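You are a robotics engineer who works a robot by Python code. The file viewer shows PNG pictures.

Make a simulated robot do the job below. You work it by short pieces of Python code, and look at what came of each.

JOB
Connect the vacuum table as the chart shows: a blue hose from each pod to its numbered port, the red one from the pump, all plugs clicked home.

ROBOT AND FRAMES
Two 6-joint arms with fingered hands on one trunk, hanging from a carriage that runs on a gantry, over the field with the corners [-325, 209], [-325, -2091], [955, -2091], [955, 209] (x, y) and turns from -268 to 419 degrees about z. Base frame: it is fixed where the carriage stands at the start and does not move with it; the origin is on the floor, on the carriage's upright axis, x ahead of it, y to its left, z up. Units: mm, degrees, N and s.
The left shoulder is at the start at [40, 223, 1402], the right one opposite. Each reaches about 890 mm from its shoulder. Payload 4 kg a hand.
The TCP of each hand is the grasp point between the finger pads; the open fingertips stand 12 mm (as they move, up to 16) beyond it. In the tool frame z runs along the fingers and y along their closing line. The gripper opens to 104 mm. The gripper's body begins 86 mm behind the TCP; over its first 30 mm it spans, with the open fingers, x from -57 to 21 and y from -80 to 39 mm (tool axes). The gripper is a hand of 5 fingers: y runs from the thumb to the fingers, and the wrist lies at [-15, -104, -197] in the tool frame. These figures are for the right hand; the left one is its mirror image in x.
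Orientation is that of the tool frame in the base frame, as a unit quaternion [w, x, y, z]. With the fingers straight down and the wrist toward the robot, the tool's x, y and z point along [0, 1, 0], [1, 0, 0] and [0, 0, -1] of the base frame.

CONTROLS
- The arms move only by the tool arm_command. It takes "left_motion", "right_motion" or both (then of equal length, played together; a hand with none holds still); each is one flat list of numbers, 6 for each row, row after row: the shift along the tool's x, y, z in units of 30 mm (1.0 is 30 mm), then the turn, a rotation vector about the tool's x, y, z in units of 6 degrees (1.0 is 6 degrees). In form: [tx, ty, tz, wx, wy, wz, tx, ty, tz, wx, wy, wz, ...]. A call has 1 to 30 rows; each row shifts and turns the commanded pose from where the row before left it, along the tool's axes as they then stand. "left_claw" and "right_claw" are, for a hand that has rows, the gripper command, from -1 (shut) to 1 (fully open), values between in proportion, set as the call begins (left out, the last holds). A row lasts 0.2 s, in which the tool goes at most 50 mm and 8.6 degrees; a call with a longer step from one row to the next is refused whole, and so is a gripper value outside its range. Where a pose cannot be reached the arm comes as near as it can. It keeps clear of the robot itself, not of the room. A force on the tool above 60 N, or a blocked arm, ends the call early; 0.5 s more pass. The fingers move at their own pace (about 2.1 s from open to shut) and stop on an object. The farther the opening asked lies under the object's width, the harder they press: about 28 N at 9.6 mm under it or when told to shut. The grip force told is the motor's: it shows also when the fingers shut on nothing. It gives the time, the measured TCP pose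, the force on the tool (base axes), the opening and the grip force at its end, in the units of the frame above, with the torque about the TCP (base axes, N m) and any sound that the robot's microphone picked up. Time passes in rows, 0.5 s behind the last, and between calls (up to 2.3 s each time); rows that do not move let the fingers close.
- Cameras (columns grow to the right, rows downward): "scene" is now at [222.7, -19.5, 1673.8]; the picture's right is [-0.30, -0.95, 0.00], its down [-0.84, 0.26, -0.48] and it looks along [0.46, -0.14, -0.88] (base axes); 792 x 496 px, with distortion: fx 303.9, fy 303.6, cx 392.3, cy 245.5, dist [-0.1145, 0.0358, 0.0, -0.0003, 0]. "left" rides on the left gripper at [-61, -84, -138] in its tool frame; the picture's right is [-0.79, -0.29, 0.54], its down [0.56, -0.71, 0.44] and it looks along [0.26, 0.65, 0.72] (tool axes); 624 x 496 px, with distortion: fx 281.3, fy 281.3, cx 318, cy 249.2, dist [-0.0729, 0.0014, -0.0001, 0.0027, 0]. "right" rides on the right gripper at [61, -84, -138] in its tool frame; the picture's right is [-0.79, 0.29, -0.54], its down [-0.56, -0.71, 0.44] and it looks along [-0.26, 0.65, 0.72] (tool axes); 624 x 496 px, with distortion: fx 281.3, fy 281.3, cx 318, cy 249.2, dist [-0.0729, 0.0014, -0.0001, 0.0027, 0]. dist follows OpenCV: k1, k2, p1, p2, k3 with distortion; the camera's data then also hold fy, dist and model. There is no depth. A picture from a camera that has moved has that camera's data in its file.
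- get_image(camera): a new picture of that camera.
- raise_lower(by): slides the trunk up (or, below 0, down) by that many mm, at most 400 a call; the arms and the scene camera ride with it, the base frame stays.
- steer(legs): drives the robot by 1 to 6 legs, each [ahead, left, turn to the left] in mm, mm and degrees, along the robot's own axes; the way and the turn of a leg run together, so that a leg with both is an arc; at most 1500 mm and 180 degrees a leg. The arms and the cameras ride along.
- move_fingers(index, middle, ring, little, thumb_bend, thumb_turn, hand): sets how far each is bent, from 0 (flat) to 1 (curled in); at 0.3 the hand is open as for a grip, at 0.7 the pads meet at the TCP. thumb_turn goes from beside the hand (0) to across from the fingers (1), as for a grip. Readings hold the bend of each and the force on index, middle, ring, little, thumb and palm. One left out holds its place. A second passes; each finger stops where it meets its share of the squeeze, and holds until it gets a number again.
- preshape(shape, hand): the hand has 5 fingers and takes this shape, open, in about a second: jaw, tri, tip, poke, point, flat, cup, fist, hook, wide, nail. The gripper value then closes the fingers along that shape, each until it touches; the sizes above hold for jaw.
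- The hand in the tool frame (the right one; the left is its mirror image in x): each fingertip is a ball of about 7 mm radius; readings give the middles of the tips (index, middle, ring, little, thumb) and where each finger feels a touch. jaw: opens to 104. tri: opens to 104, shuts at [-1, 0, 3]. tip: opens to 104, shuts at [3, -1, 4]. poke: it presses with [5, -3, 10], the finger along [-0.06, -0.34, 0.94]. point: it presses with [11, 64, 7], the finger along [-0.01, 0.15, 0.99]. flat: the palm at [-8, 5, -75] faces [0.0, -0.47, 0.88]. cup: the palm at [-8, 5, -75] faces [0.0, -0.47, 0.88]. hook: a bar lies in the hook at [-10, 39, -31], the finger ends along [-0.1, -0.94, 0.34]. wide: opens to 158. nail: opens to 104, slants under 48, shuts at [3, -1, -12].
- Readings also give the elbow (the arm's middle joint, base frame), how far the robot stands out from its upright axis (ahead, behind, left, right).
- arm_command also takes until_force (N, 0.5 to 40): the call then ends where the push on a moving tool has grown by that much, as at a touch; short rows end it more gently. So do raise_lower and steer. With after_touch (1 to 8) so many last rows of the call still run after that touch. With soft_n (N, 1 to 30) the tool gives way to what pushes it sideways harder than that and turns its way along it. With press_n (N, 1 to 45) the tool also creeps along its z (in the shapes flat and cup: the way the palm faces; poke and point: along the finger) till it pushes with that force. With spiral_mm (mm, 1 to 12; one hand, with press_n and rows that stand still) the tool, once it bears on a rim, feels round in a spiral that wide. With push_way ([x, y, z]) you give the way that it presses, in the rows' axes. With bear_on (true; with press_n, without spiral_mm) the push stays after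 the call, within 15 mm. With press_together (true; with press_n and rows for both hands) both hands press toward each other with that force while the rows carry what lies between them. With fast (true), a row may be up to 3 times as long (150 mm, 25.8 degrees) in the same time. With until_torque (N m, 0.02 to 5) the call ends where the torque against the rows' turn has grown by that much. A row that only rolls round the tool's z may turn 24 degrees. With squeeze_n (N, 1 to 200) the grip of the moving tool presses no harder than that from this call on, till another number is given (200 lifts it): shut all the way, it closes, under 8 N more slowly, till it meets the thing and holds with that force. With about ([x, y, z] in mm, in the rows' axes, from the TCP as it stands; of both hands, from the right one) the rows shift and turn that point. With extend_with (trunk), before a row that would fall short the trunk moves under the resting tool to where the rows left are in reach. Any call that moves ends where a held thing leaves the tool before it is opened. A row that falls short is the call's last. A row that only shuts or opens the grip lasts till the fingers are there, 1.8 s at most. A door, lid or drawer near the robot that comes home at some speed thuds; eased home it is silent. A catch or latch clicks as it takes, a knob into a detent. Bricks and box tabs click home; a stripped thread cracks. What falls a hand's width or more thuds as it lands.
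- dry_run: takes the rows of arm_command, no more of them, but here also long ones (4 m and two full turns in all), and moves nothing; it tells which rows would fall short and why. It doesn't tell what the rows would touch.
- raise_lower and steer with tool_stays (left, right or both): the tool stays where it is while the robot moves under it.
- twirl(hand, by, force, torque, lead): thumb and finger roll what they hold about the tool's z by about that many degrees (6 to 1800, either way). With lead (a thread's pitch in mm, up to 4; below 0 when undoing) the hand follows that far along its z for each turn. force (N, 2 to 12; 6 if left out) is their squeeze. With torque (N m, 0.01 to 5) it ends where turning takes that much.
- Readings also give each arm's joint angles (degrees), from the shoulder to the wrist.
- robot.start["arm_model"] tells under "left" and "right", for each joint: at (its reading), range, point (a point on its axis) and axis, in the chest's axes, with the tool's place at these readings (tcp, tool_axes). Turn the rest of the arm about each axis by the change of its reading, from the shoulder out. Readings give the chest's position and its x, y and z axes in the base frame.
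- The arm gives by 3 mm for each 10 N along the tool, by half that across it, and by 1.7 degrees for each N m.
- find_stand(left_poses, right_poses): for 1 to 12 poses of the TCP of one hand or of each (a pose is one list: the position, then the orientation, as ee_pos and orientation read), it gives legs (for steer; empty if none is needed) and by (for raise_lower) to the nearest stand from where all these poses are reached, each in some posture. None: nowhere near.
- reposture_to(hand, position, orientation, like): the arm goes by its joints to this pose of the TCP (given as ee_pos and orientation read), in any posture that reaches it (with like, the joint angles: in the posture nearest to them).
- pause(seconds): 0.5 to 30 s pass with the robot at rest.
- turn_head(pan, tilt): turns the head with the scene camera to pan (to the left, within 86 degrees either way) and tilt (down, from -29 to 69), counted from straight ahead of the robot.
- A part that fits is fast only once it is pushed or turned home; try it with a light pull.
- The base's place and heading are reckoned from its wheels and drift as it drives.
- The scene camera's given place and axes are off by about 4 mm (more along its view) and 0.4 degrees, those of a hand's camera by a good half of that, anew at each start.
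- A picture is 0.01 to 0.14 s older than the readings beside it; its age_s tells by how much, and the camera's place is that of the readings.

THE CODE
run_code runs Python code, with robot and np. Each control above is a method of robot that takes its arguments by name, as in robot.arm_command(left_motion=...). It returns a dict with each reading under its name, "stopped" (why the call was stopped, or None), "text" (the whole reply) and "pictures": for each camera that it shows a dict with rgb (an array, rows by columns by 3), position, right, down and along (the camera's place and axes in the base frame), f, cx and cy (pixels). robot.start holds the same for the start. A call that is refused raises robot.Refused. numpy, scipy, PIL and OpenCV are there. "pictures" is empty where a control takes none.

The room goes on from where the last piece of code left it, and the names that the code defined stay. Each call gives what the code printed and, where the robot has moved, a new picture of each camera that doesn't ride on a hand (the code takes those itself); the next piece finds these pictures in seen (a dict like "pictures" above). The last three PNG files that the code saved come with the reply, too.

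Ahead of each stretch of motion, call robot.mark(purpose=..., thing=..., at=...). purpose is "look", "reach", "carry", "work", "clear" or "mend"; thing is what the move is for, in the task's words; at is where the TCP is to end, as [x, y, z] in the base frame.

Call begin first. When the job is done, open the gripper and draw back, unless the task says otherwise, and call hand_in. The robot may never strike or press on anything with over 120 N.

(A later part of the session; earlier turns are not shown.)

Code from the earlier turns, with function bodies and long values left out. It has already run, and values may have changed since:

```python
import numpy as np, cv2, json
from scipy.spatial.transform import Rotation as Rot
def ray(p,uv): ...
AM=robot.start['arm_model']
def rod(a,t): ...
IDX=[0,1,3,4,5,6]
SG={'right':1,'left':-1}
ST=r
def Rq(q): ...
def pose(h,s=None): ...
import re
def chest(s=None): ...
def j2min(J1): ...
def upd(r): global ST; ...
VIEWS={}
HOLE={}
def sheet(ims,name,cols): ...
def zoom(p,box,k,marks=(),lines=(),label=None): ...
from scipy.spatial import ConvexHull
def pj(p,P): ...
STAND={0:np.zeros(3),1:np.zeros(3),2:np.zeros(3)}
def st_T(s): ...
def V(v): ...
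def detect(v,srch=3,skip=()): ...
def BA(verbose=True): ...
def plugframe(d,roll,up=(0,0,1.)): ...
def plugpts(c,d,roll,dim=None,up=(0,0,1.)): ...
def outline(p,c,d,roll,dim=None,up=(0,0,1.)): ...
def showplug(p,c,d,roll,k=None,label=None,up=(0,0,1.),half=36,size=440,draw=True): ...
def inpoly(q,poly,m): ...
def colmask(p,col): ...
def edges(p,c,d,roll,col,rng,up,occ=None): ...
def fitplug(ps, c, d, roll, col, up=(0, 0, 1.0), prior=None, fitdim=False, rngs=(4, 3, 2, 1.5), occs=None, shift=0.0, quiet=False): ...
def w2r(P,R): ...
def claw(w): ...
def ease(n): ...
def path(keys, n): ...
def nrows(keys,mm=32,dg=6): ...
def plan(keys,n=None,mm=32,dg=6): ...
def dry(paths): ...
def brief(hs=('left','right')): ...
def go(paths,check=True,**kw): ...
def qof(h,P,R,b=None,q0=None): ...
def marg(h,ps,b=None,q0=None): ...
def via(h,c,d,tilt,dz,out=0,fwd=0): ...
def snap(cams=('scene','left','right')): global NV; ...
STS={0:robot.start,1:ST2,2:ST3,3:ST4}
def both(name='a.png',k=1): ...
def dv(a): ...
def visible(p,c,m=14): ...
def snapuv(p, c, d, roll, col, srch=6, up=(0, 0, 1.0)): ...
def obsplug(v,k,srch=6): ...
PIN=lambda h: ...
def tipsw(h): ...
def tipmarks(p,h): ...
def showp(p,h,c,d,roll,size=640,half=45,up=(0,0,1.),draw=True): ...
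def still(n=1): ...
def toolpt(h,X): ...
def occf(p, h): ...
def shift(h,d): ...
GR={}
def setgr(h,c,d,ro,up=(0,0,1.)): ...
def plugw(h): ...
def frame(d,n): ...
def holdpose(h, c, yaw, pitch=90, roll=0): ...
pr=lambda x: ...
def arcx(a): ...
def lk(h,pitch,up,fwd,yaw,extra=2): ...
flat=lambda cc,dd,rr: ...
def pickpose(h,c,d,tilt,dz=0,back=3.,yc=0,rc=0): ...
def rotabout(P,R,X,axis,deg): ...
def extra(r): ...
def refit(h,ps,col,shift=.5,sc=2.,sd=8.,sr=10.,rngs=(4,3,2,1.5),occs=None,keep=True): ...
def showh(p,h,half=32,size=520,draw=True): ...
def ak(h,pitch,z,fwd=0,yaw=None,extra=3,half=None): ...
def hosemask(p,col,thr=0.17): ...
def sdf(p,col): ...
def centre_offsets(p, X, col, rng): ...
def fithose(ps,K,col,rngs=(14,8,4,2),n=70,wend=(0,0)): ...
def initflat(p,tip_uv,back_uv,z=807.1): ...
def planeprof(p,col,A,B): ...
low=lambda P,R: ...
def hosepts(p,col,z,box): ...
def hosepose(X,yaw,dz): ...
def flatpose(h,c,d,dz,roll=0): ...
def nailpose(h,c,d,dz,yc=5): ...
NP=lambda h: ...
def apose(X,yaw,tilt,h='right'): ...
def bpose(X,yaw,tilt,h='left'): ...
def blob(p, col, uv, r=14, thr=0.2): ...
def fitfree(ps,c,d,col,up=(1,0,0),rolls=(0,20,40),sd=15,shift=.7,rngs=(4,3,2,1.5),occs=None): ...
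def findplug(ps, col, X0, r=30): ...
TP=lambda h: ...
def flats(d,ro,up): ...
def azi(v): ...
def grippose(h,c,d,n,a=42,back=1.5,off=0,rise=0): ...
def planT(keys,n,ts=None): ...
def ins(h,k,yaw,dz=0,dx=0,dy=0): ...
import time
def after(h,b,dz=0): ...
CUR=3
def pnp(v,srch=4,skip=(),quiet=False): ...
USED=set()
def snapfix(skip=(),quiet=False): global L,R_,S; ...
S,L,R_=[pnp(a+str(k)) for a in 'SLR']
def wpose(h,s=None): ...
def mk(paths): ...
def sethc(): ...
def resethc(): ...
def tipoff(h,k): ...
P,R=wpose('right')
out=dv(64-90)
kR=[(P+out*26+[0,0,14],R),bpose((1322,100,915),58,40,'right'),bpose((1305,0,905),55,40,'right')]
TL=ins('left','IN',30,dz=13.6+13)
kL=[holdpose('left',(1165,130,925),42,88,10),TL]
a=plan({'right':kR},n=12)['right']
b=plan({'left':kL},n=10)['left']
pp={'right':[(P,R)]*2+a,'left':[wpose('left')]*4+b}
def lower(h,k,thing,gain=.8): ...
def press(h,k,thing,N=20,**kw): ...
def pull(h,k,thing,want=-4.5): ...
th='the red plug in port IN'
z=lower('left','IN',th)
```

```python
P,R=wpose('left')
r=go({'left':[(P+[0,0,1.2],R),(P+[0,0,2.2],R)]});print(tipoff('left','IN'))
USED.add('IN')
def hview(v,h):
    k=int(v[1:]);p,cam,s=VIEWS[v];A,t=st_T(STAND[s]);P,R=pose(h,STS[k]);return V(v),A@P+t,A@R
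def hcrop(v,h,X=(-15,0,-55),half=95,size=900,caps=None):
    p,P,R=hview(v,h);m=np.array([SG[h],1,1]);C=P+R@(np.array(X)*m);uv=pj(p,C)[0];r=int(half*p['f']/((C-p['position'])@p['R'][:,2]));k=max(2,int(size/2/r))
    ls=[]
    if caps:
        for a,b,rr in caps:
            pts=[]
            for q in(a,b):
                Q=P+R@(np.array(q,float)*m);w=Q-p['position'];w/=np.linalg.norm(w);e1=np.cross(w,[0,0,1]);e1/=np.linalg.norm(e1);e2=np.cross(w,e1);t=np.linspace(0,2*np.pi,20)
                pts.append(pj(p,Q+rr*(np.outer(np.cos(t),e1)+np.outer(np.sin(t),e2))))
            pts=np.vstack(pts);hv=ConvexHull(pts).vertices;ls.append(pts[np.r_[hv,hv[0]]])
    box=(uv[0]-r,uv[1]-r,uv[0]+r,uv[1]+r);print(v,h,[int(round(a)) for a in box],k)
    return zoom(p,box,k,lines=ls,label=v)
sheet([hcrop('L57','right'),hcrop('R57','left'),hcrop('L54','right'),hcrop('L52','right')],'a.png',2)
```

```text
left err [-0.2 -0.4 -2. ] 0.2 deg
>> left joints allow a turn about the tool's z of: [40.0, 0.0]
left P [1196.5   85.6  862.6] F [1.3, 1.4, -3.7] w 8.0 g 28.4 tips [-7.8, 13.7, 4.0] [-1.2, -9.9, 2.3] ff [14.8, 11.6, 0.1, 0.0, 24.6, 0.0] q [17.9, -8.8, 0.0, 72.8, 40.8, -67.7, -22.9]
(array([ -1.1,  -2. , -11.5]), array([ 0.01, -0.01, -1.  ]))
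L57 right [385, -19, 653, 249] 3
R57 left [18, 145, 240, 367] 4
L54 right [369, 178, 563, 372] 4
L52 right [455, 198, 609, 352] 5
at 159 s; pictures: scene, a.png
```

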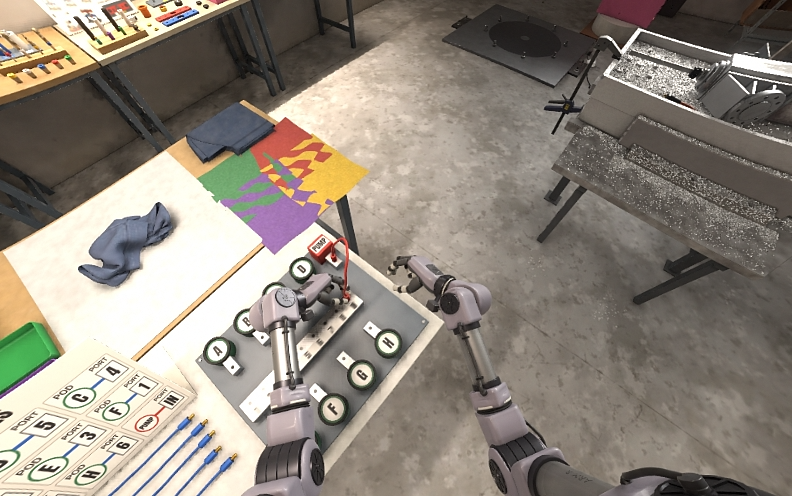

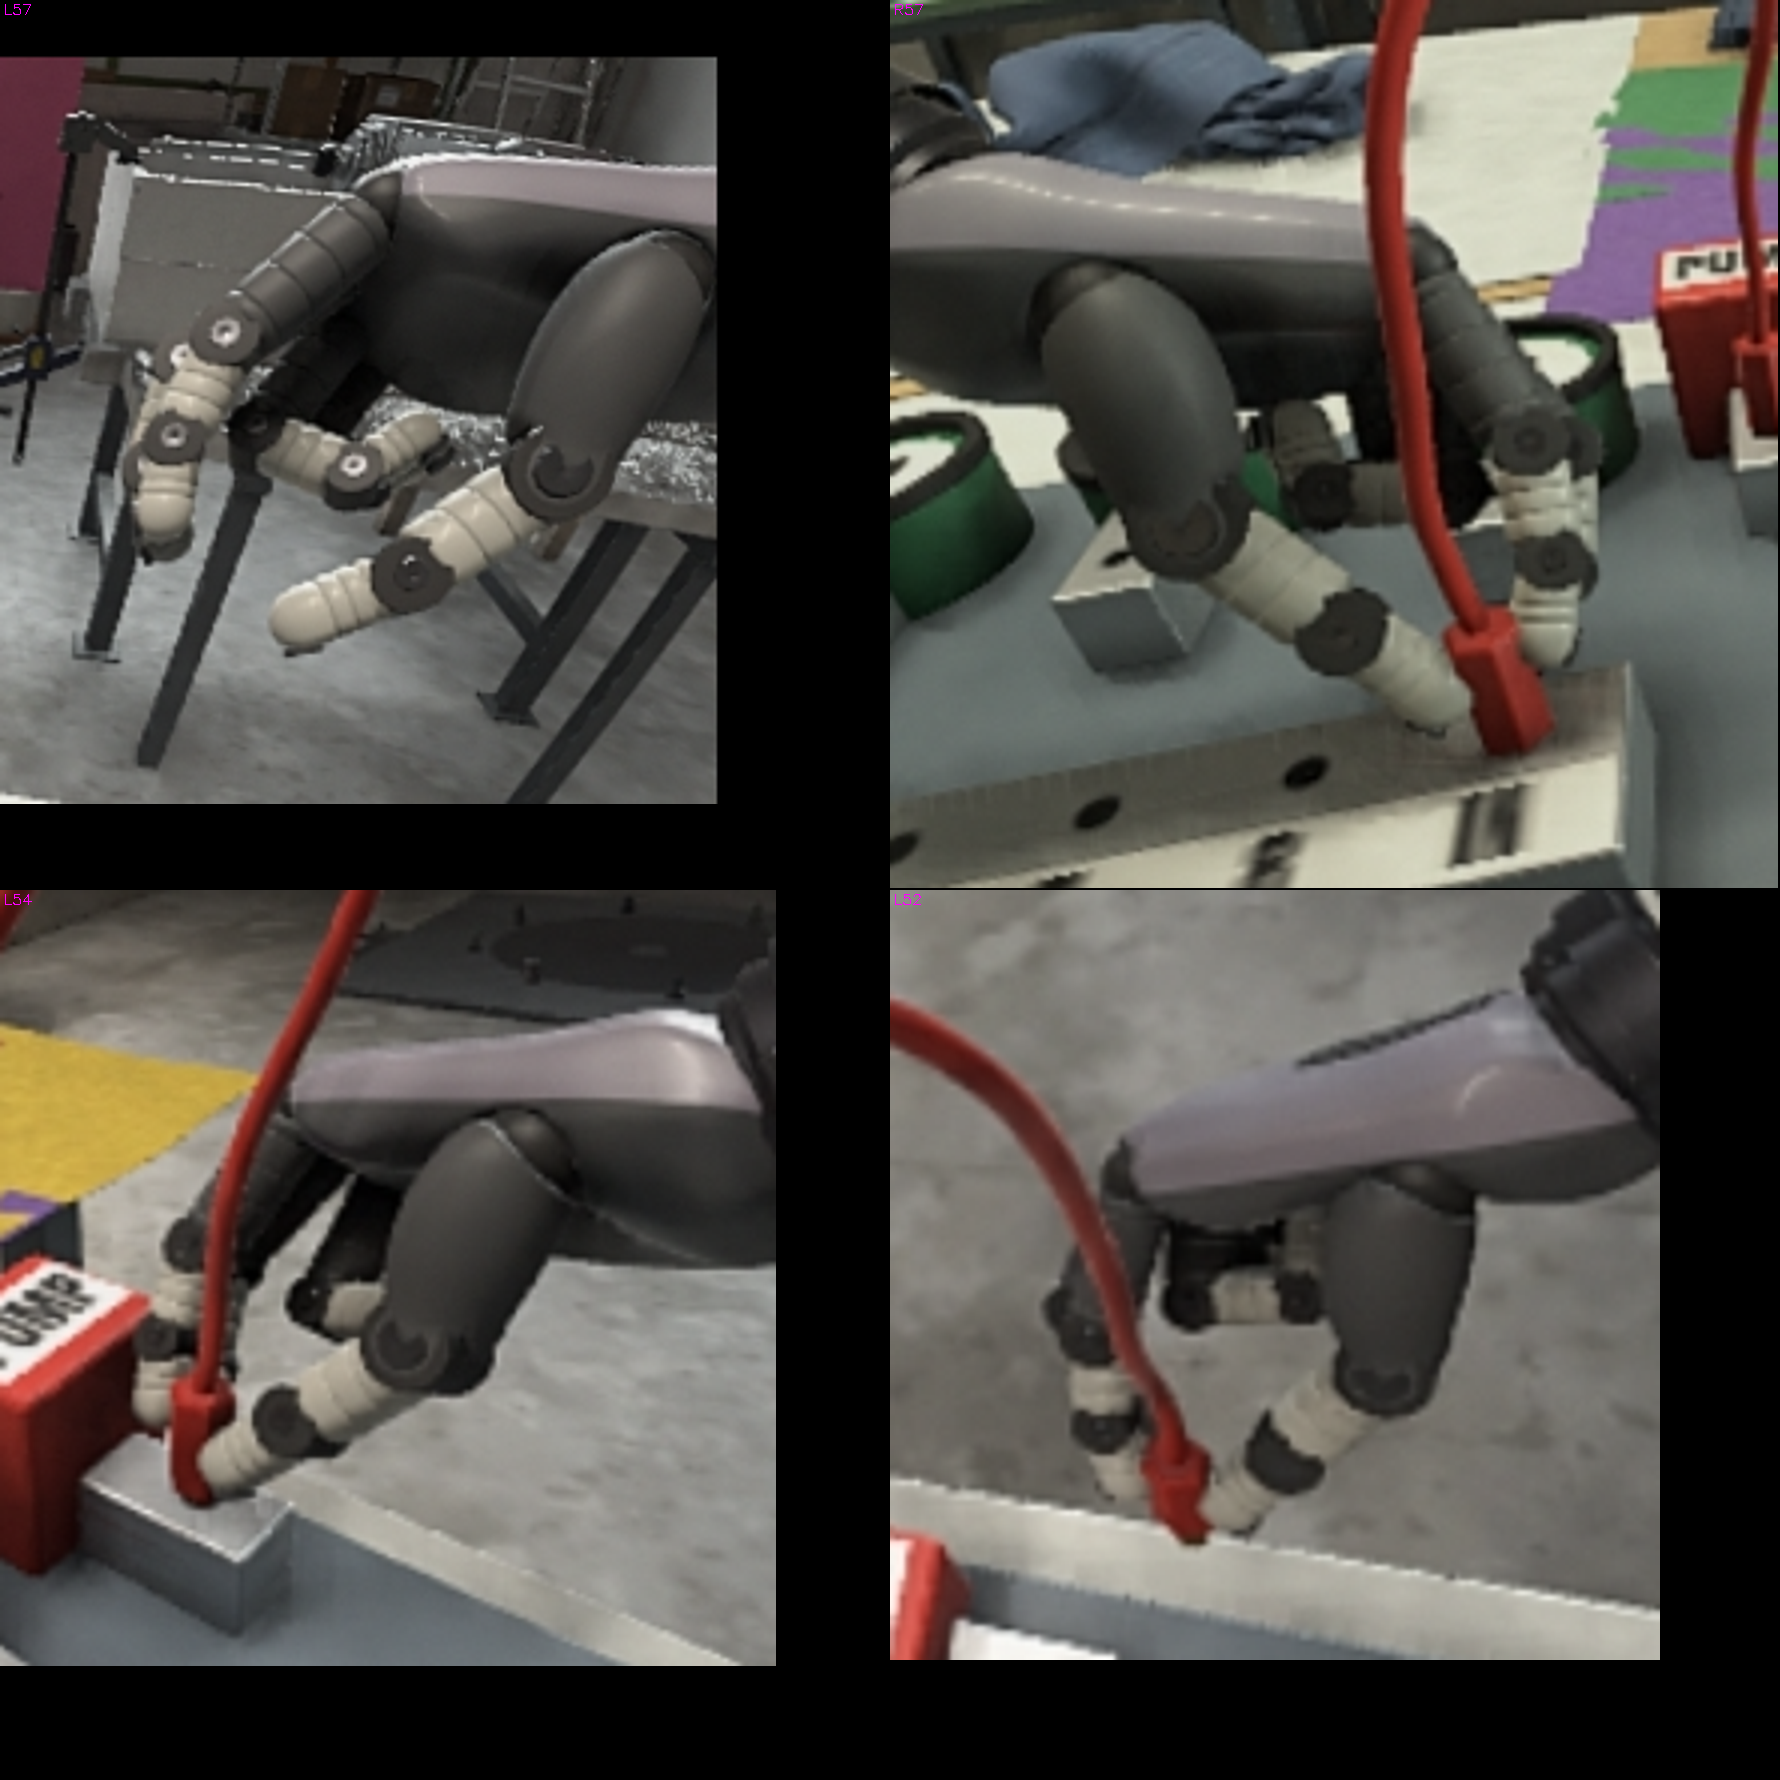

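```python
CEL={'L57':('right',0,0,385,-19,3),'R57':('left',890,0,18,145,4),'L54':('right',0,890,369,178,4),'L52':('right',890,890,455,198,5)}
J={'iPIP':{'R57':(1530,440),'L54':(185,1245),'L52':(1075,1320)},'iDIP':{'R57':(1553,562),'L54':(160,1335),'L52':(1100,1430)},
'iMCP':{'L57':(370,205),'R57':(1425,255),'L54':(290,1115),'L52':(1125,1175)},'tIP':{'R57':(1342,632),'L54':(283,1420),'L52':(1283,1455)},
'tMCP':{'R57':(1185,527),'L54':(408,1350),'L52':(1385,1385)},'tCMC':{'L57':(670,265),'R57':(1080,305),'L54':(525,1150),'L52':(1425,1195)},
'rPIP':{'L57':(255,425),'R57':(1455,495),'L54':(310,1300),'L52':(1187,1303)},'rDIP':{'L57':(355,470),'R57':(1325,495),'L52':(1300,1298)}}
for nm,o in J.items():
    A=np.zeros((3,3));b=np.zeros(3);rs=[]
    for v,(a1,a2) in o.items():
        h,ox,oy,bx,by,k=CEL[v];p,P,R=hview(v,h);m=np.array([SG[h],1,1])
        r_=ray(p,((a1-ox)/k+bx-.5,(a2-oy)/k+by-.5));r_=np.ravel(r_[1] if isinstance(r_,tuple) else r_)
        o_=R.T@(p['position']-P)*m;d_=R.T@r_*m;d_/=np.linalg.norm(d_);M=np.eye(3)-np.outer(d_,d_);A+=M;b+=M@o_;rs.append((M,o_))
    X=np.linalg.solve(A,b);print(nm,X.round(0),[round(float(np.linalg.norm(M@(X-o_))),1) for M,o_ in rs])
print(ST['right_fingertips'],ST['left_fingertips'])
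print(AM['right'])
```

```text
iPIP [ 12.  34. -34.] [2.6, 1.5, 2.6]
iDIP [13. 23. -9.] [1.3, 1.7, 0.5]
iMCP [ 12.  33. -77.] [1.1, 1.8, 1.7, 1.3]
tIP [  6. -17. -17.] [1.2, 0.8, 1.1]
tMCP [ 10. -32. -48.] [0.3, 0.9, 0.8]
tCMC [ 14. -28. -95.] [1.0, 1.6, 1.4, 0.4]
rPIP [-24.  22. -35.] [5.2, 4.4, 1.4, 1.2]
rDIP [-32.  -3. -45.] [4.2, 4.6, 0.6]
[[6.8, 21.2, 4.0], [-9.9, 19.6, 4.1], [-25.4, -7.3, -55.8], [-42.5, -9.8, -61.8], [1.0, -21.3, 2.3]] [[-7.8, 13.7, 4.0], [9.9, 10.5, 3.0], [27.3, -4.0, -65.2], [43.1, -6.7, -69.5], [-1.2, -9.9, 2.3]]
{'at': [22.5, -9.94, 0.0, 97.11, -9.72, -82.51, -1.2], 'range': [[-66.0, 170.0], [-23.0, 147.0], [0.0, 0.0], [2.0, 144.0], [-164.0, 164.0], [-115.0, 115.0], [-172.0, 172.0]], 'point': [[40.0, -152.3, 0.0], [40.0, -223.0, 0.0], [78.9, -205.2, -93.9], [197.7, -163.6, -301.6], [298.5, -160.5, -278.8], [480.1, -227.6, -176.1], [513.2, -227.6, -220.1]], 'axis': [[0.0, -1.0, 0.0], [-0.9239, 0.0, -0.3827], [0.0, 0.0, 0.0], [0.0661, -0.985, -0.1595], [0.8701, -0.0214, 0.4925], [-0.0173, -0.9998, -0.0128], [0.6018, -0.0002, -0.7986]], 'slides': [False, False, False, False, False, False, False], 'tcp': [584.6, -212.6, -373.4], 'tool_axes': [[0.0006, 1.0, 0.0002], [1.0, -0.0006, 0.0], [0.0, 0.0002, -1.0]]}
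at 159 s; pictures: none, as the robot has not moved
```

```python
def rv(ax,deg): return Rot.from_rotvec(np.outer(np.radians(deg),np.array(ax)/np.linalg.norm(ax)))
def arm3(h,Q):
    m=AM[h];pt=np.array(m['point']);W=np.tile(pt[5],(len(Q),1));E=np.tile(pt[3],(len(Q),1));F=np.tile(m['axis'][4],(len(Q),1)).astype(float)
    r=rv(m['axis'][3],Q[:,2]-m['at'][3]);W=r.apply(W-pt[3])+pt[3];F=r.apply(F)
    for i,j in((1,1),(0,0)):
        r=rv(m['axis'][i],Q[:,j]-m['at'][i]);W=r.apply(W-pt[i])+pt[i];E=r.apply(E-pt[i])+pt[i];F=r.apply(F)
    return W,E,F
def wtool(h):
    m=AM[h];T=np.array(m['tool_axes']);return T@(np.array(m['point'][5])-m['tcp']),T@np.array(m['axis'][6])
def fastik(h,P,R):
    # P (n,3), R (n,3,3) in chest axes -> margin, J4, J6, err, elbow
    w,a=wtool(h);Wt=P+R@w;Q=np.tile([25.,-8,80],(len(P),1))
    for it in range(9):
        W,E,F=arm3(h,Q);Jm=np.stack([arm3(h,Q+np.eye(3)[k]*.1)[0]-W for k in range(3)],2)/.1
        dq=np.linalg.solve(Jm.transpose(0,2,1)@Jm+1e-3*np.eye(3),(Jm.transpose(0,2,1)@(Wt-W)[...,None]))[...,0]
        Q+=np.clip(dq,-25,25);Q[:,2]=np.clip(Q[:,2],17,150)
    W,E,F=arm3(h,Q);j6=np.degrees(np.arccos(np.clip(((R@a)*F).sum(1),-1,1)))
    return Q[:,1]-np.array([j2min(x) for x in Q[:,0]]),Q[:,2],j6,np.linalg.norm(W-Wt,axis=1),E
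for h in('left','right'):
    C,RC=chest();P,R=pose(h);print(fastik(h,(RC.T@(P-C))[None],(RC.T@R)[None]),ST[h+'_joint angles'],wtool(h))
HCAP=[((7,12,4),(8,23,-10),8),((8,23,-10),(9,34,-34),9),((9,34,-34),(10,33,-77),10),
((-10,11,3),(-10,24,-11),8),((-10,24,-11),(-10,37,-35),9),((-10,37,-35),(-10,34,-80),10),
((-27,-5,-65),(-29,-3,-45),8),((-29,-3,-45),(-30,22,-35),8.5),((-30,22,-35),(-30,30,-78),10),
((-43,-7,-70),(-45,-5,-53),8),((-45,-5,-53),(-48,15,-45),8),((-48,15,-45),(-49,24,-80),9),
((0,-10,2),(1,-18,-17),9),((1,-18,-17),(3,-32,-48),11),((3,-32,-48),(4,-29,-88),17),
((6,28,-84),(3,-45,-128),17),((-17,28,-86),(-17,-45,-128),18),((-41,22,-86),(-36,-45,-126),17),
((-15,-55,-135),(-15,-104,-197),38),((61,-84,-138),(52,-100,-156),24)]
sheet([hcrop('L57','right',caps=HCAP,half=130,X=(-15,-30,-85)),hcrop('R57','left',caps=HCAP,half=130,X=(-15,-30,-85)),hcrop('L54','right',caps=HCAP,half=140,X=(-15,-30,-85)),hcrop('S57','left',caps=HCAP,half=150,X=(-15,-30,-85))],'a.png',2)
from scipy.optimize import minimize
def elastica(ch,Lh=375,n=24,lam=90):
    ds=Lh/n
    def xy(t): return np.c_[np.r_[0,np.cumsum(np.sin(t))],np.r_[0,np.cumsum(np.cos(t))]]*ds
    def en(t): k=np.diff(np.r_[0,t,np.pi]);return (k**2).sum()/ds/2*100+xy(t)[:,1].sum()*ds/lam**3*100
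    r=minimize(en,np.linspace(0,np.pi,n),method='SLSQP',constraints={'type':'eq','fun':lambda t:(xy(t)[-1]-[ch,0])/10});return xy(r.x)
def arch(a,b):
    A,B=HOLE[a],HOLE[b];ch=np.linalg.norm((B-A)[:2]);e=elastica(ch);u=(B-A)/ch;u[2]=0
    return A+[0,0,28.4]+np.outer(e[:,0],u)+np.outer(e[:,1],[0,0,1])
CH={'A':'2','B':'5','C':'4','D':'7','E':'3','F':'1','G':'8','H':'6','P':'IN'}
ARCH={k:arch(k,v) for k,v in CH.items()}
print({k:round(a[:,2].max()) for k,a in ARCH.items()})
sheet([zoom(L,(150,0,500,400),2,lines=[pj(L,ARCH['P'])]),zoom(R_,(50,0,400,400),2,lines=[pj(R_,ARCH['P'])]),zoom(S,(300,210,400,320),5,lines=[pj(S,ARCH['P'])])],'b.png',3)
```

```text
(array([0.95]), array([65.96]), array([62.78]), array([0.]), array([[ 177.72,  160.56, -310.57]])) [17.9, -8.8, 0.0, 72.8, 40.8, -67.7, -22.9] (array([  15.04, -104.5 , -197.24]), array([ 0. , -0.6, -0.8]))
(array([5.5]), array([89.64]), array([40.77]), array([0.]), array([[  68.21, -191.49, -342.89]])) [-1.4, -3.1, 0.0, 99.6, 40.4, -47.4, -5.2] (array([ -15.02, -104.49, -197.3 ]), array([0. , 0.6, 0.8]))
L57 right [382, -96, 786, 308] 2
R57 left [-89, 76, 241, 406] 2
L54 right [346, 102, 674, 430] 2
S57 left [257, 240, 373, 356] 7
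{'A': 1021, 'B': 1020, 'C': 1016, 'D': 1019, 'E': 1019, 'F': 1011, 'G': 1018, 'H': 1014, 'P': 1018}
at 159 s; pictures: a.png
```

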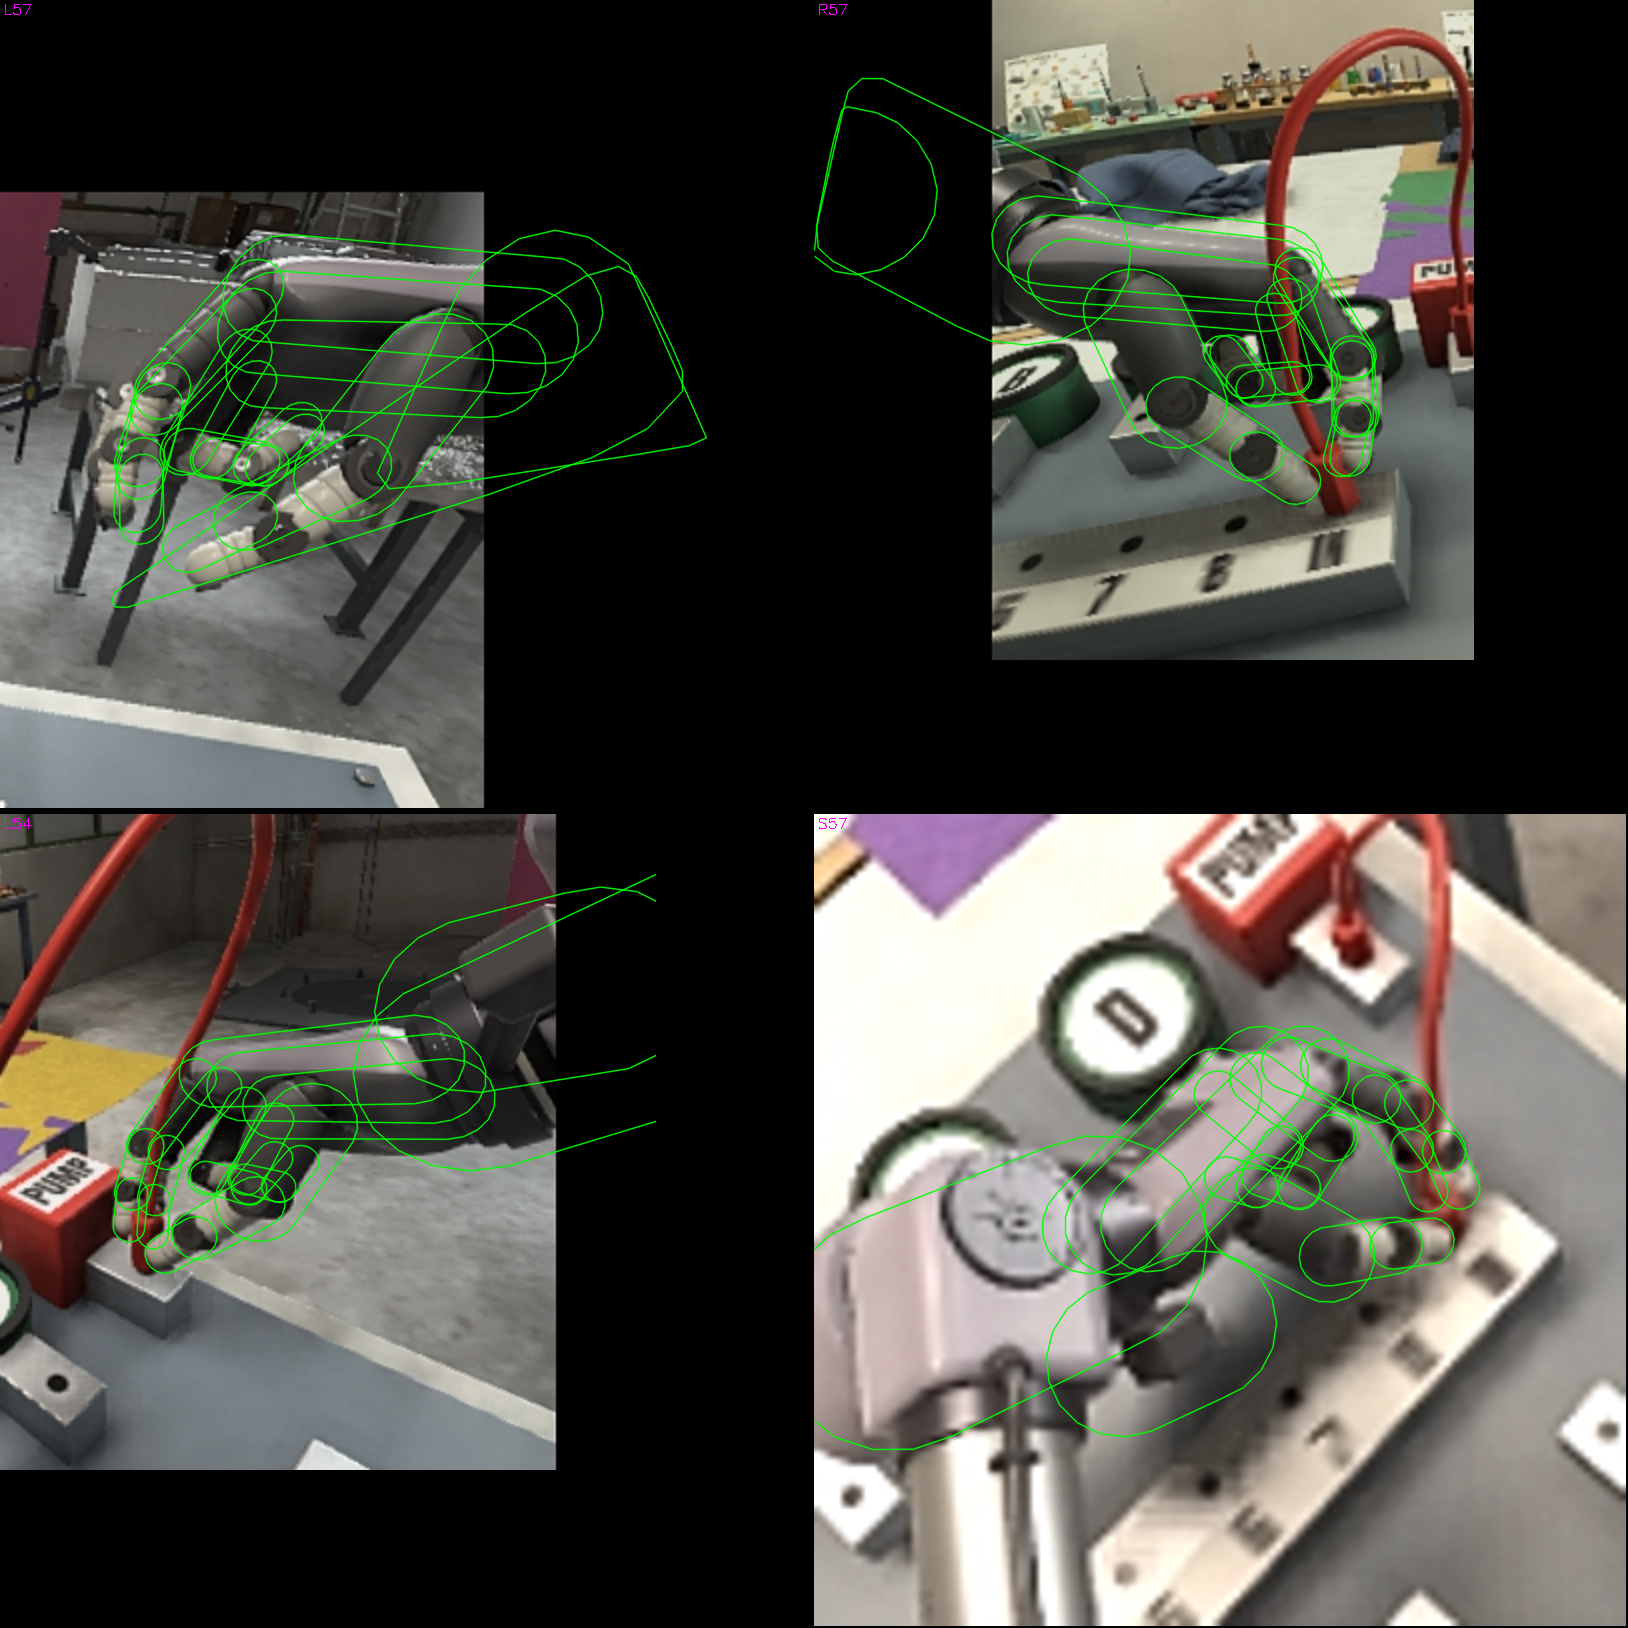

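```python
def fkv(h,Q):
    m=AM[h];n=len(Q);R=np.tile(np.eye(3),(n,1,1));t=np.zeros((n,3));Ps=[];As=[]
    for j,i in enumerate(IDX):
        p=np.array(m['point'][i]);a=np.array(m['axis'][i]);a=a/np.linalg.norm(a);Ps.append(R@p+t);As.append(R@a)
        Ri=Rot.from_rotvec(np.outer(np.radians(Q[:,j]-m['at'][i]),a)).as_matrix();t=(R@(p-Ri@p)[...,None])[...,0]+t;R=R@Ri
    return R@np.array(m['tcp'])+t,R@np.array(m['tool_axes']).T,np.stack(Ps,1),np.stack(As,1)
def fastik(h,P,R,its=14):
    Q=np.tile([25.,-8,80,35*(1 if h=='right' else 1),-55,0],(len(P),1))
    for it in range(its):
        p,r,Ps,As=fkv(h,Q);e=np.c_[P-p,Rot.from_matrix(R@r.transpose(0,2,1)).as_rotvec()*200]
        Jm=np.concatenate([np.cross(As,p[:,None]-Ps),As*200],2).transpose(0,2,1)
        dq=np.degrees(np.linalg.solve(Jm.transpose(0,2,1)@Jm+(400 if it<4 else 10)*np.eye(6),Jm.transpose(0,2,1)@e[...,None])[...,0])
        dq*=np.minimum(1,25/np.abs(dq).max(1,keepdims=True).clip(1e-9));Q+=dq;Q[:,2]=np.clip(Q[:,2],17,144)
    p,r,Ps,As=fkv(h,Q);e=np.c_[P-p,Rot.from_matrix(R@r.transpose(0,2,1)).as_rotvec()*200]
    return Q[:,1]-j2min(Q[:,0]),Q,np.linalg.norm(e,axis=1),Ps,As
for h in('left','right'):
    C,RC=chest();P,R=pose(h);o=fastik(h,(RC.T@(P-C))[None],(RC.T@R)[None]);print(o[:3],ST[h+'_joint angles'],C+RC@o[3][0,2],ST[h+'_elbow'])
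t0=time.time()
GN={'right':dict(c=np.array([-1,1,6.]),d=np.array([-.6,-.08,.8])),'left':dict(c=np.array([1,1,6.]),d=np.array([.6,-.08,.8]))}
def nompose(h,c,yaw,pitch=90,roll=0):
    g=GR[h];GR[h]=GN[h]
    try: return holdpose(h,c,yaw,pitch,roll)
    finally: GR[h]=g
FW=np.arange(250,751,20);LT=np.arange(-160,521,20);RY=np.arange(-75,76,5)
TAB={}
for cz in (1390,):
    ok=np.zeros((len(RY),len(FW),len(LT)));EL=np.zeros((len(RY),len(FW),len(LT),3))
    g=np.stack(np.meshgrid(FW,LT,indexing='ij'),-1).reshape(-1,2)
    for i,ry in enumerate(RY):
        P0,R0=nompose('right',(0,0,0),ry);m=np.full(len(g),99.)
        for z in (848,885):
            P=P0+np.c_[g[:,0],-g[:,1],np.full(len(g),z-cz)];mg,Q,e,Ps,_=fastik('right',P,np.tile(R0,(len(g),1,1)),12)
            mg=np.where((e<1)&(Q[:,2]>27)&(Q[:,4]<-15)&(Q[:,4]>-110),mg,-30);m=np.minimum(m,mg)
            if z==848: EL[i]=Ps[:,2].reshape(len(FW),len(LT),3)
        ok[i]=m.reshape(len(FW),len(LT))
    TAB[cz]=(ok,EL)
print(time.time()-t0)
for ry in (-60,-45,-30,-15,0,15,30,45,60):
    o=TAB[1390][0][list(RY).index(ry)];print(ry,[(int(FW[j]),int(LT[o[j]>=1].min()),int(LT[o[j]>=1].max())) for j in range(0,len(FW),4) if (o[j]>=1).any()])
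sheet([zoom(L,(150,0,500,400),2,lines=[pj(L,ARCH['P'])]),zoom(R_,(50,0,400,400),2,lines=[pj(R_,ARCH['P'])])],'b.png',2)
```

```text
(array([2.33]), array([[ 17.82,  -8.9 ,  73.04,  40.73, -67.87, -22.72]]), array([0.])) [17.9, -8.8, 0.0, 72.8, 40.8, -67.7, -22.9] [ 881.4  -128.99 1075.74] [885.2, -128.6, 1077.2]
(array([7.6]), array([[ -1.55,  -3.15,  99.91,  40.22, -47.43,  -5.12]]), array([0.])) [-1.4, -3.1, 0.0, 99.6, 40.4, -47.4, -5.2] [1131.7  -428.35 1045.77] [1130.3, -428.3, 1045.0]
14.438496828079224
-60 [(250, 260, 480), (330, 280, 520), (410, 280, 520), (490, 260, 520), (570, 240, 520), (650, 220, 500)]
-45 [(330, 240, 340), (410, 240, 440), (490, 240, 520), (570, 220, 520), (650, 200, 520)]
-30 [(250, 200, 240), (330, 200, 340), (410, 200, 440), (490, 180, 520), (570, 180, 520), (650, 160, 460)]
-15 [(250, 160, 280), (330, 160, 340), (410, 140, 520), (490, 140, 520), (570, 120, 500), (650, 100, 380)]
0 [(250, 120, 520), (330, 120, 520), (410, 100, 520), (490, 100, 500), (570, 80, 420), (650, 20, 300)]
15 [(250, 80, 520), (330, 80, 520), (410, 80, 500), (490, 60, 440), (570, 40, 340), (650, 40, 120)]
30 [(250, 60, 520), (330, 60, 520), (410, 40, 460), (490, 40, 380), (570, -20, 240)]
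45 [(250, 60, 520), (330, 40, 480), (410, 40, 420), (490, 0, 300)]
60 [(250, 60, 500), (330, 40, 460), (410, 40, 360), (490, -40, 220)]
at 159 s; pictures: b.png
```

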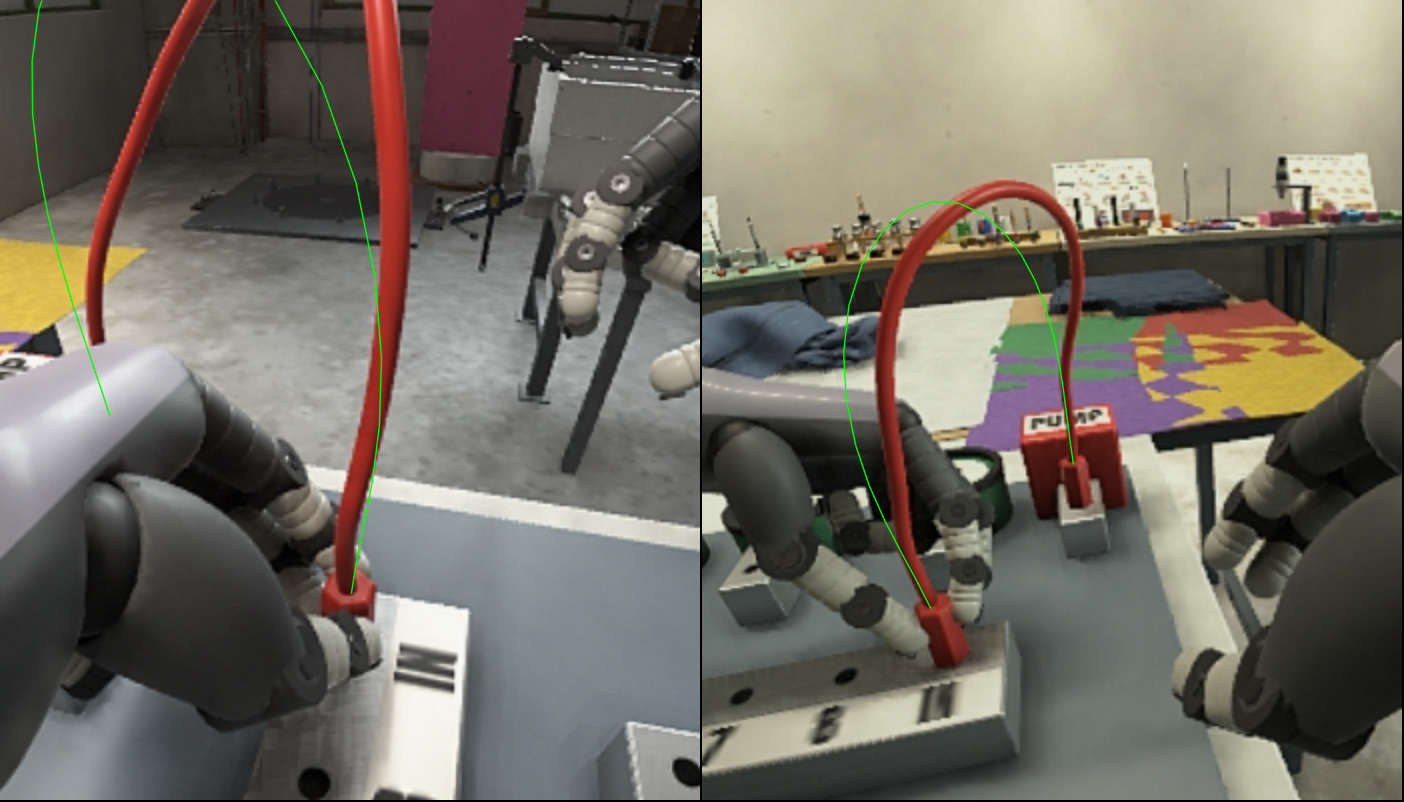

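```python
t0=time.time()
from scipy.spatial import cKDTree
def hpts(h,caps=HCAP):
    X=[];r=[]
    for a,b,rr in caps:
        a=np.array(a,float);b=np.array(b,float);n=max(2,int(np.linalg.norm(b-a)/(rr*.7))+1)
        for t in np.linspace(0,1,n): X.append((a+(b-a)*t)*[SG[h],1,1]);r.append(rr)
    return np.array(X),np.array(r)
HP={h:hpts(h,HCAP+[((-15,-104,-197),(-15,-108,-203),50)]) for h in('left','right')}
def dense(A,st=5):
    s=np.r_[0,np.cumsum(np.linalg.norm(np.diff(A,axis=0),axis=1))];t=np.arange(0,s[-1],st);return np.stack([np.interp(t,s,A[:,i]) for i in range(3)],1)
def archtree(k,A=None):
    A=dense(ARCH[k] if A is None else A);pl=[HOLE[e]+[5*np.cos(a),5*np.sin(a),z] for e in(k,CH[k]) for z in(3,10,17,25) for a in np.arange(6)*np.pi/3]
    return cKDTree(np.vstack([A,pl]))
AP=ARCH['P'].copy();AP+=np.outer(((AP[:,2]-869)/150)**1.5*30,dv(-30));ARCH['P']=AP
TREE={k:archtree(k) for k in CH}
def clr(h,P,R,tree): X,r=HP[h];return float((tree.query(P+X@R.T)[0]-r-3).min())
YW=np.arange(-60,136,15)
PEN={};OWN={}
for k,v in CH.items():
    if k=='P': continue
    for e in(k,v):
        A=dense(ARCH[k]);A=A[12:] if e==k else A[:-12];own=cKDTree(A)
        for h in('left','right'):
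            for yw in YW:
                P,R=nompose(h,HOLE[e]+[0,0,14.2],yw);o=dv(yw-SG[h]*90)
                ps=[P,P+[0,0,30],P+o*22+[0,0,10]]
                PEN[e,h,yw]={j:min(min(clr(h,p,R,TREE[j]) for p in ps),8+min(clr(h,P+o*22+[0,0,z],R,TREE[j]) for z in(60,110,160))) for j in CH if j!=k}
                OWN[e,h,yw]=min(clr(h,p,R,own) for p in ps)
gx,gy,gh=np.meshgrid(np.arange(300,946,15),np.arange(-760,196,15),np.arange(-40,126,5),indexing='ij');gx,gy,gh=gx.ravel(),gy.ravel(),gh.ravel()
ch_,sh_=np.cos(np.radians(gh)),np.sin(np.radians(gh))
def chartclr(X):
    # distance to the leaning chart (a rectangle)
    a=np.array([330,228,803.]);u=np.array([1.,0,0]);v=np.array([0,142,257.]);lv=np.linalg.norm(v);v/=lv
    q=X-a;return np.linalg.norm(q-np.clip(q@u,0,415)[...,None]*u-np.clip(q@v,0,lv)[...,None]*v,axis=-1)
from scipy.ndimage import map_coordinates as mc
def feas(e,h,yw,cz=1390):
    ok,EL=TAB[cz];dx,dy=HOLE[e][0]-gx,HOLE[e][1]-gy;fw=dx*ch_+dy*sh_;lat=(dx*sh_-dy*ch_)*SG[h];ry=(yw-gh)*SG[h]
    ix=[(ry-RY[0])/5,(fw-FW[0])/20,(lat-LT[0])/20];m=mc(ok,ix,order=1,cval=-30)
    i=np.where(m>-3)[0];E=np.stack([mc(EL[...,a],[q[i] for q in ix],order=1) for a in range(3)],1);E[:,1]*=SG[h]
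    Ew=np.c_[gx[i]+E[:,0]*ch_[i]-E[:,1]*sh_[i],gy[i]+E[:,0]*sh_[i]+E[:,1]*ch_[i],cz+E[:,2]]
    m[i[chartclr(Ew)<130]]=-30
    return m.astype('f4')
FE={key:feas(*key) for key in PEN};FB={key:np.packbits(FE[key]>=2) for key in FE}
CFG={}
for k,v in CH.items():
    if k=='P': continue
    o=[]
    for hp,hv in(('left','right'),('right','left')):
        for y1 in YW:
            if not FB[k,hp,y1].any(): continue
            for y2 in YW:
                if not FB[v,hv,y2].any(): continue
                com=(FB[k,hp,y1]&FB[v,hv,y2]).any()
                a,b=(k,v) if hp=='left' else (v,k);nat=azi(HOLE[b]-HOLE[a])+90;tw=((y1+y2)/2-nat+180)%360-180
                o.append((hp,y1,y2,com,tw))
    CFG[k]=o
fc=lambda c:(max(0,25-c)/10)**2
def cost(k,cf,Sset,det=False):
    hp,y1,y2,com,tw=cf;hv='left' if hp=='right' else 'right';v=CH[k]
    p1=min(PEN[k,hp,y1][j] for j in Sset);p2=min(PEN[v,hv,y2][j] for j in Sset)
    o1,o2=OWN[k,hp,y1],OWN[v,hv,y2]
    lean=y1-SG[hp]*90;podd=90 if k in'ABCD' else -90;over=abs((lean-podd+180)%360-180)<40
    c=fc(p1)+fc(p2)+.3*(fc(o1+8)+fc(o2+8))+(0 if com else 2.0)+(abs(tw)/100)**2*.8+(.6 if over else 0)
    return (round(c,1),hp,int(y1),int(y2),bool(com),int(tw),'clr',round(p1),round(p2),'own',round(o1),round(o2),over) if det else c
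import itertools,functools
KS='ABCDEFGH'
@functools.lru_cache(None)
def bestc(k,Sset): return min((cost(k,cf,Sset),cf) for cf in CFG[k])
@functools.lru_cache(None)
def dp(Sset):
    rest=[k for k in KS if k not in Sset]
    if not rest: return 0,()
    return min((bestc(k,Sset)[0]+dp(Sset|{k})[0],(k,)+dp(Sset|{k})[1]) for k in rest)
c_,order=dp(frozenset('P'));print(c_,order,time.time()-t0)
Sset=frozenset('P')
for k in order:
    print(k,CH[k])
    for cf in sorted(CFG[k],key=lambda cf:cost(k,cf,Sset))[:4]: print('   ',cost(k,cf,Sset,True))
    Sset=Sset|{k}
```

```text
code103:15: RuntimeWarning: invalid value encountered in power
  AP=ARCH['P'].copy();AP+=np.outer(((AP[:,2]-869)/150)**1.5*30,dv(-30));ARCH['P']=AP
Traceback (most recent call last):
  File "code103", line 16, in <module>
    TREE={k:archtree(k) for k in CH}
            ~~~~~~~~^^^
  File "code103", line 13, in archtree
    A=dense(ARCH[k] if A is None else A);pl=[HOLE[e]+[5*np.cos(a),5*np.sin(a),z] for e in(k,CH[k]) for z in(3,10,17,25) for a in np.arange(6)*np.pi/3]
  File "code103", line 11, in dense
    s=np.r_[0,np.cumsum(np.linalg.norm(np.diff(A,axis=0),axis=1))];t=np.arange(0,s[-1],st);return np.stack([np.interp(t,s,A[:,i]) for i in range(3)],1)
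                                                                     ~~~~~~~~~^^^^^^^^^^^^
ValueError: arange: cannot compute length
at 159 s; pictures: none, as the robot has not moved
```

```python
t0=time.time()
AP=arch('P','IN');AP+=np.outer((np.clip(AP[:,2]-869,0,None)/150)**1.5*30,dv(-30));ARCH['P']=AP
TREE={k:archtree(k) for k in CH}
def clr(h,P,R,tree): X,r=HP[h];return float((tree.query(P+X@R.T)[0]-r-3).min())
YW=np.arange(-60,136,15)
PEN={};OWN={}
for k,v in CH.items():
    if k=='P': continue
    for e in(k,v):
        A=dense(ARCH[k]);A=A[12:] if e==k else A[:-12];own=cKDTree(A)
        for h in('left','right'):
            for yw in YW:
                P,R=nompose(h,HOLE[e]+[0,0,14.2],yw);o=dv(yw-SG[h]*90)
                ps=[P,P+[0,0,30],P+o*22+[0,0,10]]
                PEN[e,h,yw]={j:min(min(clr(h,p,R,TREE[j]) for p in ps),8+min(clr(h,P+o*22+[0,0,z],R,TREE[j]) for z in(60,110,160))) for j in CH if j!=k}
                OWN[e,h,yw]=min(clr(h,p,R,own) for p in ps)
gx,gy,gh=np.meshgrid(np.arange(300,946,15),np.arange(-760,196,15),np.arange(-40,126,5),indexing='ij');gx,gy,gh=gx.ravel(),gy.ravel(),gh.ravel()
ch_,sh_=np.cos(np.radians(gh)),np.sin(np.radians(gh))
def chartclr(X):
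    a=np.array([330,228,803.]);u=np.array([1.,0,0]);v=np.array([0,142,257.]);lv=np.linalg.norm(v);v/=lv
    q=X-a;return np.linalg.norm(q-np.clip(q@u,0,415)[...,None]*u-np.clip(q@v,0,lv)[...,None]*v,axis=-1)
from scipy.ndimage import map_coordinates as mc
def feas(e,h,yw,cz=1390):
    ok,EL=TAB[cz];dx,dy=HOLE[e][0]-gx,HOLE[e][1]-gy;fw=dx*ch_+dy*sh_;lat=(dx*sh_-dy*ch_)*SG[h];ry=(yw-gh)*SG[h]
    ix=[(ry-RY[0])/5,(fw-FW[0])/20,(lat-LT[0])/20];m=mc(ok,ix,order=1,cval=-30)
    i=np.where(m>-3)[0];E=np.stack([mc(EL[...,a],[q[i] for q in ix],order=1) for a in range(3)],1);E[:,1]*=SG[h]
    Ew=np.c_[gx[i]+E[:,0]*ch_[i]-E[:,1]*sh_[i],gy[i]+E[:,0]*sh_[i]+E[:,1]*ch_[i],cz+E[:,2]]
    m[i[chartclr(Ew)<130]]=-30
    return m.astype('f2')
FE={key:feas(*key) for key in PEN};FB={key:np.packbits(FE[key]>=2) for key in FE}
CFG={}
for k,v in CH.items():
    if k=='P': continue
    o=[]
    for hp,hv in(('left','right'),('right','left')):
        for y1 in YW:
            if not FB[k,hp,y1].any(): continue
            for y2 in YW:
                if not FB[v,hv,y2].any(): continue
                com=(FB[k,hp,y1]&FB[v,hv,y2]).any()
                a,b=(k,v) if hp=='left' else (v,k);nat=azi(HOLE[b]-HOLE[a])+90;tw=((y1+y2)/2-nat+180)%360-180
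                o.append((hp,y1,y2,com,tw))
    CFG[k]=o
fc=lambda c:(max(0,25-c)/10)**2
def cost(k,cf,Sset,det=False):
    hp,y1,y2,com,tw=cf;hv='left' if hp=='right' else 'right';v=CH[k]
    p1=min(PEN[k,hp,y1][j] for j in Sset);p2=min(PEN[v,hv,y2][j] for j in Sset)
    o1,o2=OWN[k,hp,y1],OWN[v,hv,y2]
    lean=y1-SG[hp]*90;podd=90 if k in'ABCD' else -90;over=abs((lean-podd+180)%360-180)<40
    c=fc(p1)+fc(p2)+.3*(fc(o1+8)+fc(o2+8))+(0 if com else 2.0)+(abs(tw)/100)**2*.8+(.6 if over else 0)
    return (round(float(c),1),hp,int(y1),int(y2),bool(com),int(tw),'clr',round(p1),round(p2),'own',round(o1),round(o2),bool(over)) if det else c
import itertools,functools
KS='ABCDEFGH'
@functools.lru_cache(None)
def bestc(k,Sset): return min((cost(k,cf,Sset),cf) for cf in CFG[k])
@functools.lru_cache(None)
def dp(Sset):
    rest=[k for k in KS if k not in Sset]
    if not rest: return 0,()
    return min((bestc(k,Sset)[0]+dp(Sset|{k})[0],(k,)+dp(Sset|{k})[1]) for k in rest)
c_,order=dp(frozenset('P'));print(c_,order,time.time()-t0)
Sset=frozenset('P')
for k in order:
    print(k,CH[k])
    for cf in sorted(CFG[k],key=lambda cf:cost(k,cf,Sset))[:5]: print('   ',cost(k,cf,Sset,True))
    Sset=Sset|{k}
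```

```text
11.463672856069481 ('G', 'D', 'H', 'C', 'B', 'E', 'A', 'F') 18.52590322494507
G 8
    (1.1, 'right', 60, 45, True, 90, 'clr', 103, 18, 'own', 19, 17, False)
    (1.2, 'right', 75, 45, True, 97, 'clr', 84, 18, 'own', 20, 17, False)
    (1.3, 'right', 45, 30, True, 75, 'clr', 113, 16, 'own', 18, 17, False)
    (1.3, 'right', 90, 45, True, 105, 'clr', 62, 18, 'own', 20, 17, False)
    (1.4, 'right', 60, 30, True, 82, 'clr', 103, 16, 'own', 19, 17, False)
D 7
    (2.3, 'left', 45, -60, False, 26, 'clr', 56, 20, 'own', 13, 17, False)
    (2.8, 'left', -15, -60, False, -3, 'clr', 32, 20, 'own', 15, 17, True)
    (2.9, 'left', 0, -60, False, 4, 'clr', 41, 20, 'own', 14, 17, True)
    (2.9, 'left', -30, -60, False, -10, 'clr', 23, 20, 'own', 16, 17, True)
    (2.9, 'left', 60, -60, False, 34, 'clr', 41, 20, 'own', 3, 17, False)
H 6
    (0.1, 'right', 60, 90, True, 27, 'clr', 65, 25, 'own', 18, 17, False)
    (0.1, 'right', 45, 75, True, 12, 'clr', 74, 23, 'own', 18, 18, False)
    (0.1, 'right', 60, 75, True, 19, 'clr', 65, 23, 'own', 18, 18, False)
    (0.1, 'right', 75, 90, True, 34, 'clr', 58, 25, 'own', 18, 17, False)
    (0.1, 'right', 75, 75, True, 27, 'clr', 58, 23, 'own', 18, 18, False)
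C 4
    (0.7, 'left', -30, 15, True, 36, 'clr', 44, 33, 'own', 17, 19, True)
    (0.8, 'left', -15, 15, True, 43, 'clr', 53, 33, 'own', 16, 19, True)
    (0.8, 'left', 0, 15, True, 51, 'clr', 63, 33, 'own', 16, 19, True)
    (1.1, 'left', -45, 30, True, 36, 'clr', 31, 15, 'own', 18, 19, False)
    (1.7, 'left', -30, 30, True, 43, 'clr', 44, 15, 'own', 17, 19, True)
B 5
    (3.2, 'left', 15, 0, True, -18, 'clr', 69, 9, 'own', 18, 16, True)
    (3.2, 'left', 0, 0, True, -25, 'clr', 63, 9, 'own', 16, 16, True)
    (3.2, 'left', -15, 0, True, -33, 'clr', 53, 9, 'own', 16, 16, True)
    (3.3, 'left', -30, 0, True, -40, 'clr', 45, 9, 'own', 15, 16, True)
    (4.6, 'left', 45, 0, False, -3, 'clr', 77, 9, 'own', 15, 16, False)
E 3
    (1.0, 'right', 45, 45, True, 77, 'clr', 104, 18, 'own', 17, 13, False)
    (1.1, 'right', 60, 45, True, 84, 'clr', 90, 18, 'own', 18, 13, False)
    (1.2, 'right', 75, 45, True, 92, 'clr', 78, 18, 'own', 19, 13, False)
    (1.3, 'right', 45, 30, True, 69, 'clr', 104, 16, 'own', 17, 13, False)
    (1.3, 'right', 90, 45, True, 99, 'clr', 61, 18, 'own', 20, 13, False)
A 2
    (3.1, 'left', 45, -45, False, -10, 'clr', 77, 15, 'own', 12, 13, False)
    (3.1, 'left', 60, -45, False, -3, 'clr', 79, 15, 'own', 11, 13, False)
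    (3.1, 'left', 75, -45, False, 4, 'clr', 82, 15, 'own', 10, 13, False)
    (3.1, 'left', 90, -45, False, 11, 'clr', 64, 15, 'own', 10, 13, False)
    (3.3, 'left', -45, -45, False, -55, 'clr', 25, 15, 'own', 14, 13, False)
F 1
    (0.1, 'right', 45, 75, True, 8, 'clr', 27, 23, 'own', 19, 22, False)
    (0.2, 'right', 45, 60, True, 1, 'clr', 27, 20, 'own', 19, 21, False)
    (0.4, 'right', 45, 45, True, -6, 'clr', 27, 18, 'own', 19, 21, False)
    (0.8, 'right', 30, 60, True, -6, 'clr', 42, 20, 'own', 19, 21, True)
    (0.8, 'right', 45, 30, True, -13, 'clr', 27, 16, 'own', 19, 21, False)
at 159 s; pictures: none, as the robot has not moved
```

```python
print([v for v in VIEWS if int(v[1:]) in (32,33,34,35,45,46)])
sheet([hcrop(v,'right',X=(0,5,-35),half=75,size=620) for v in('L33','L35','L45','L46','R33','S33')],'a.png',3)
```

```text
['S32', 'L32', 'R32', 'S33', 'L33', 'R33', 'S34', 'L34', 'R34', 'S35', 'L35', 'R35', 'S45', 'L45', 'R45', 'S46', 'L46', 'R46']
L33 right [49939, -36823, 51351, -35411] 2
L35 right [-3987356, 4568095, -3991138, 4564313] 2
Traceback (most recent call last):
  File "code108", line 2, in <module>
    sheet([hcrop(v,'right',X=(0,5,-35),half=75,size=620) for v in('L33','L35','L45','L46','R33','S33')],'a.png',3)
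           ~~~~~^^^^^^^^^^^^^^^^^^^^^^^^^^^^^^^^^^^^^^^^
  File "code99", line 17, in hcrop
    return zoom(p,box,k,lines=ls,label=v)
  File "code14", line 17, in zoom
    im=np.array(Image.fromarray(p['rgb']).crop((x0,y0,x1,y1)).resize(((x1-x0)*k,(y1-y0)*k),Image.BICUBIC)).copy()
                ~~~~~~~~~~~~~~~~~~~~~~~~~~~~~~^^^^^^^^^^^^^^^
ValueError: Coordinate 'right' is less than 'left'
at 159 s; pictures: none, as the robot has not moved
```

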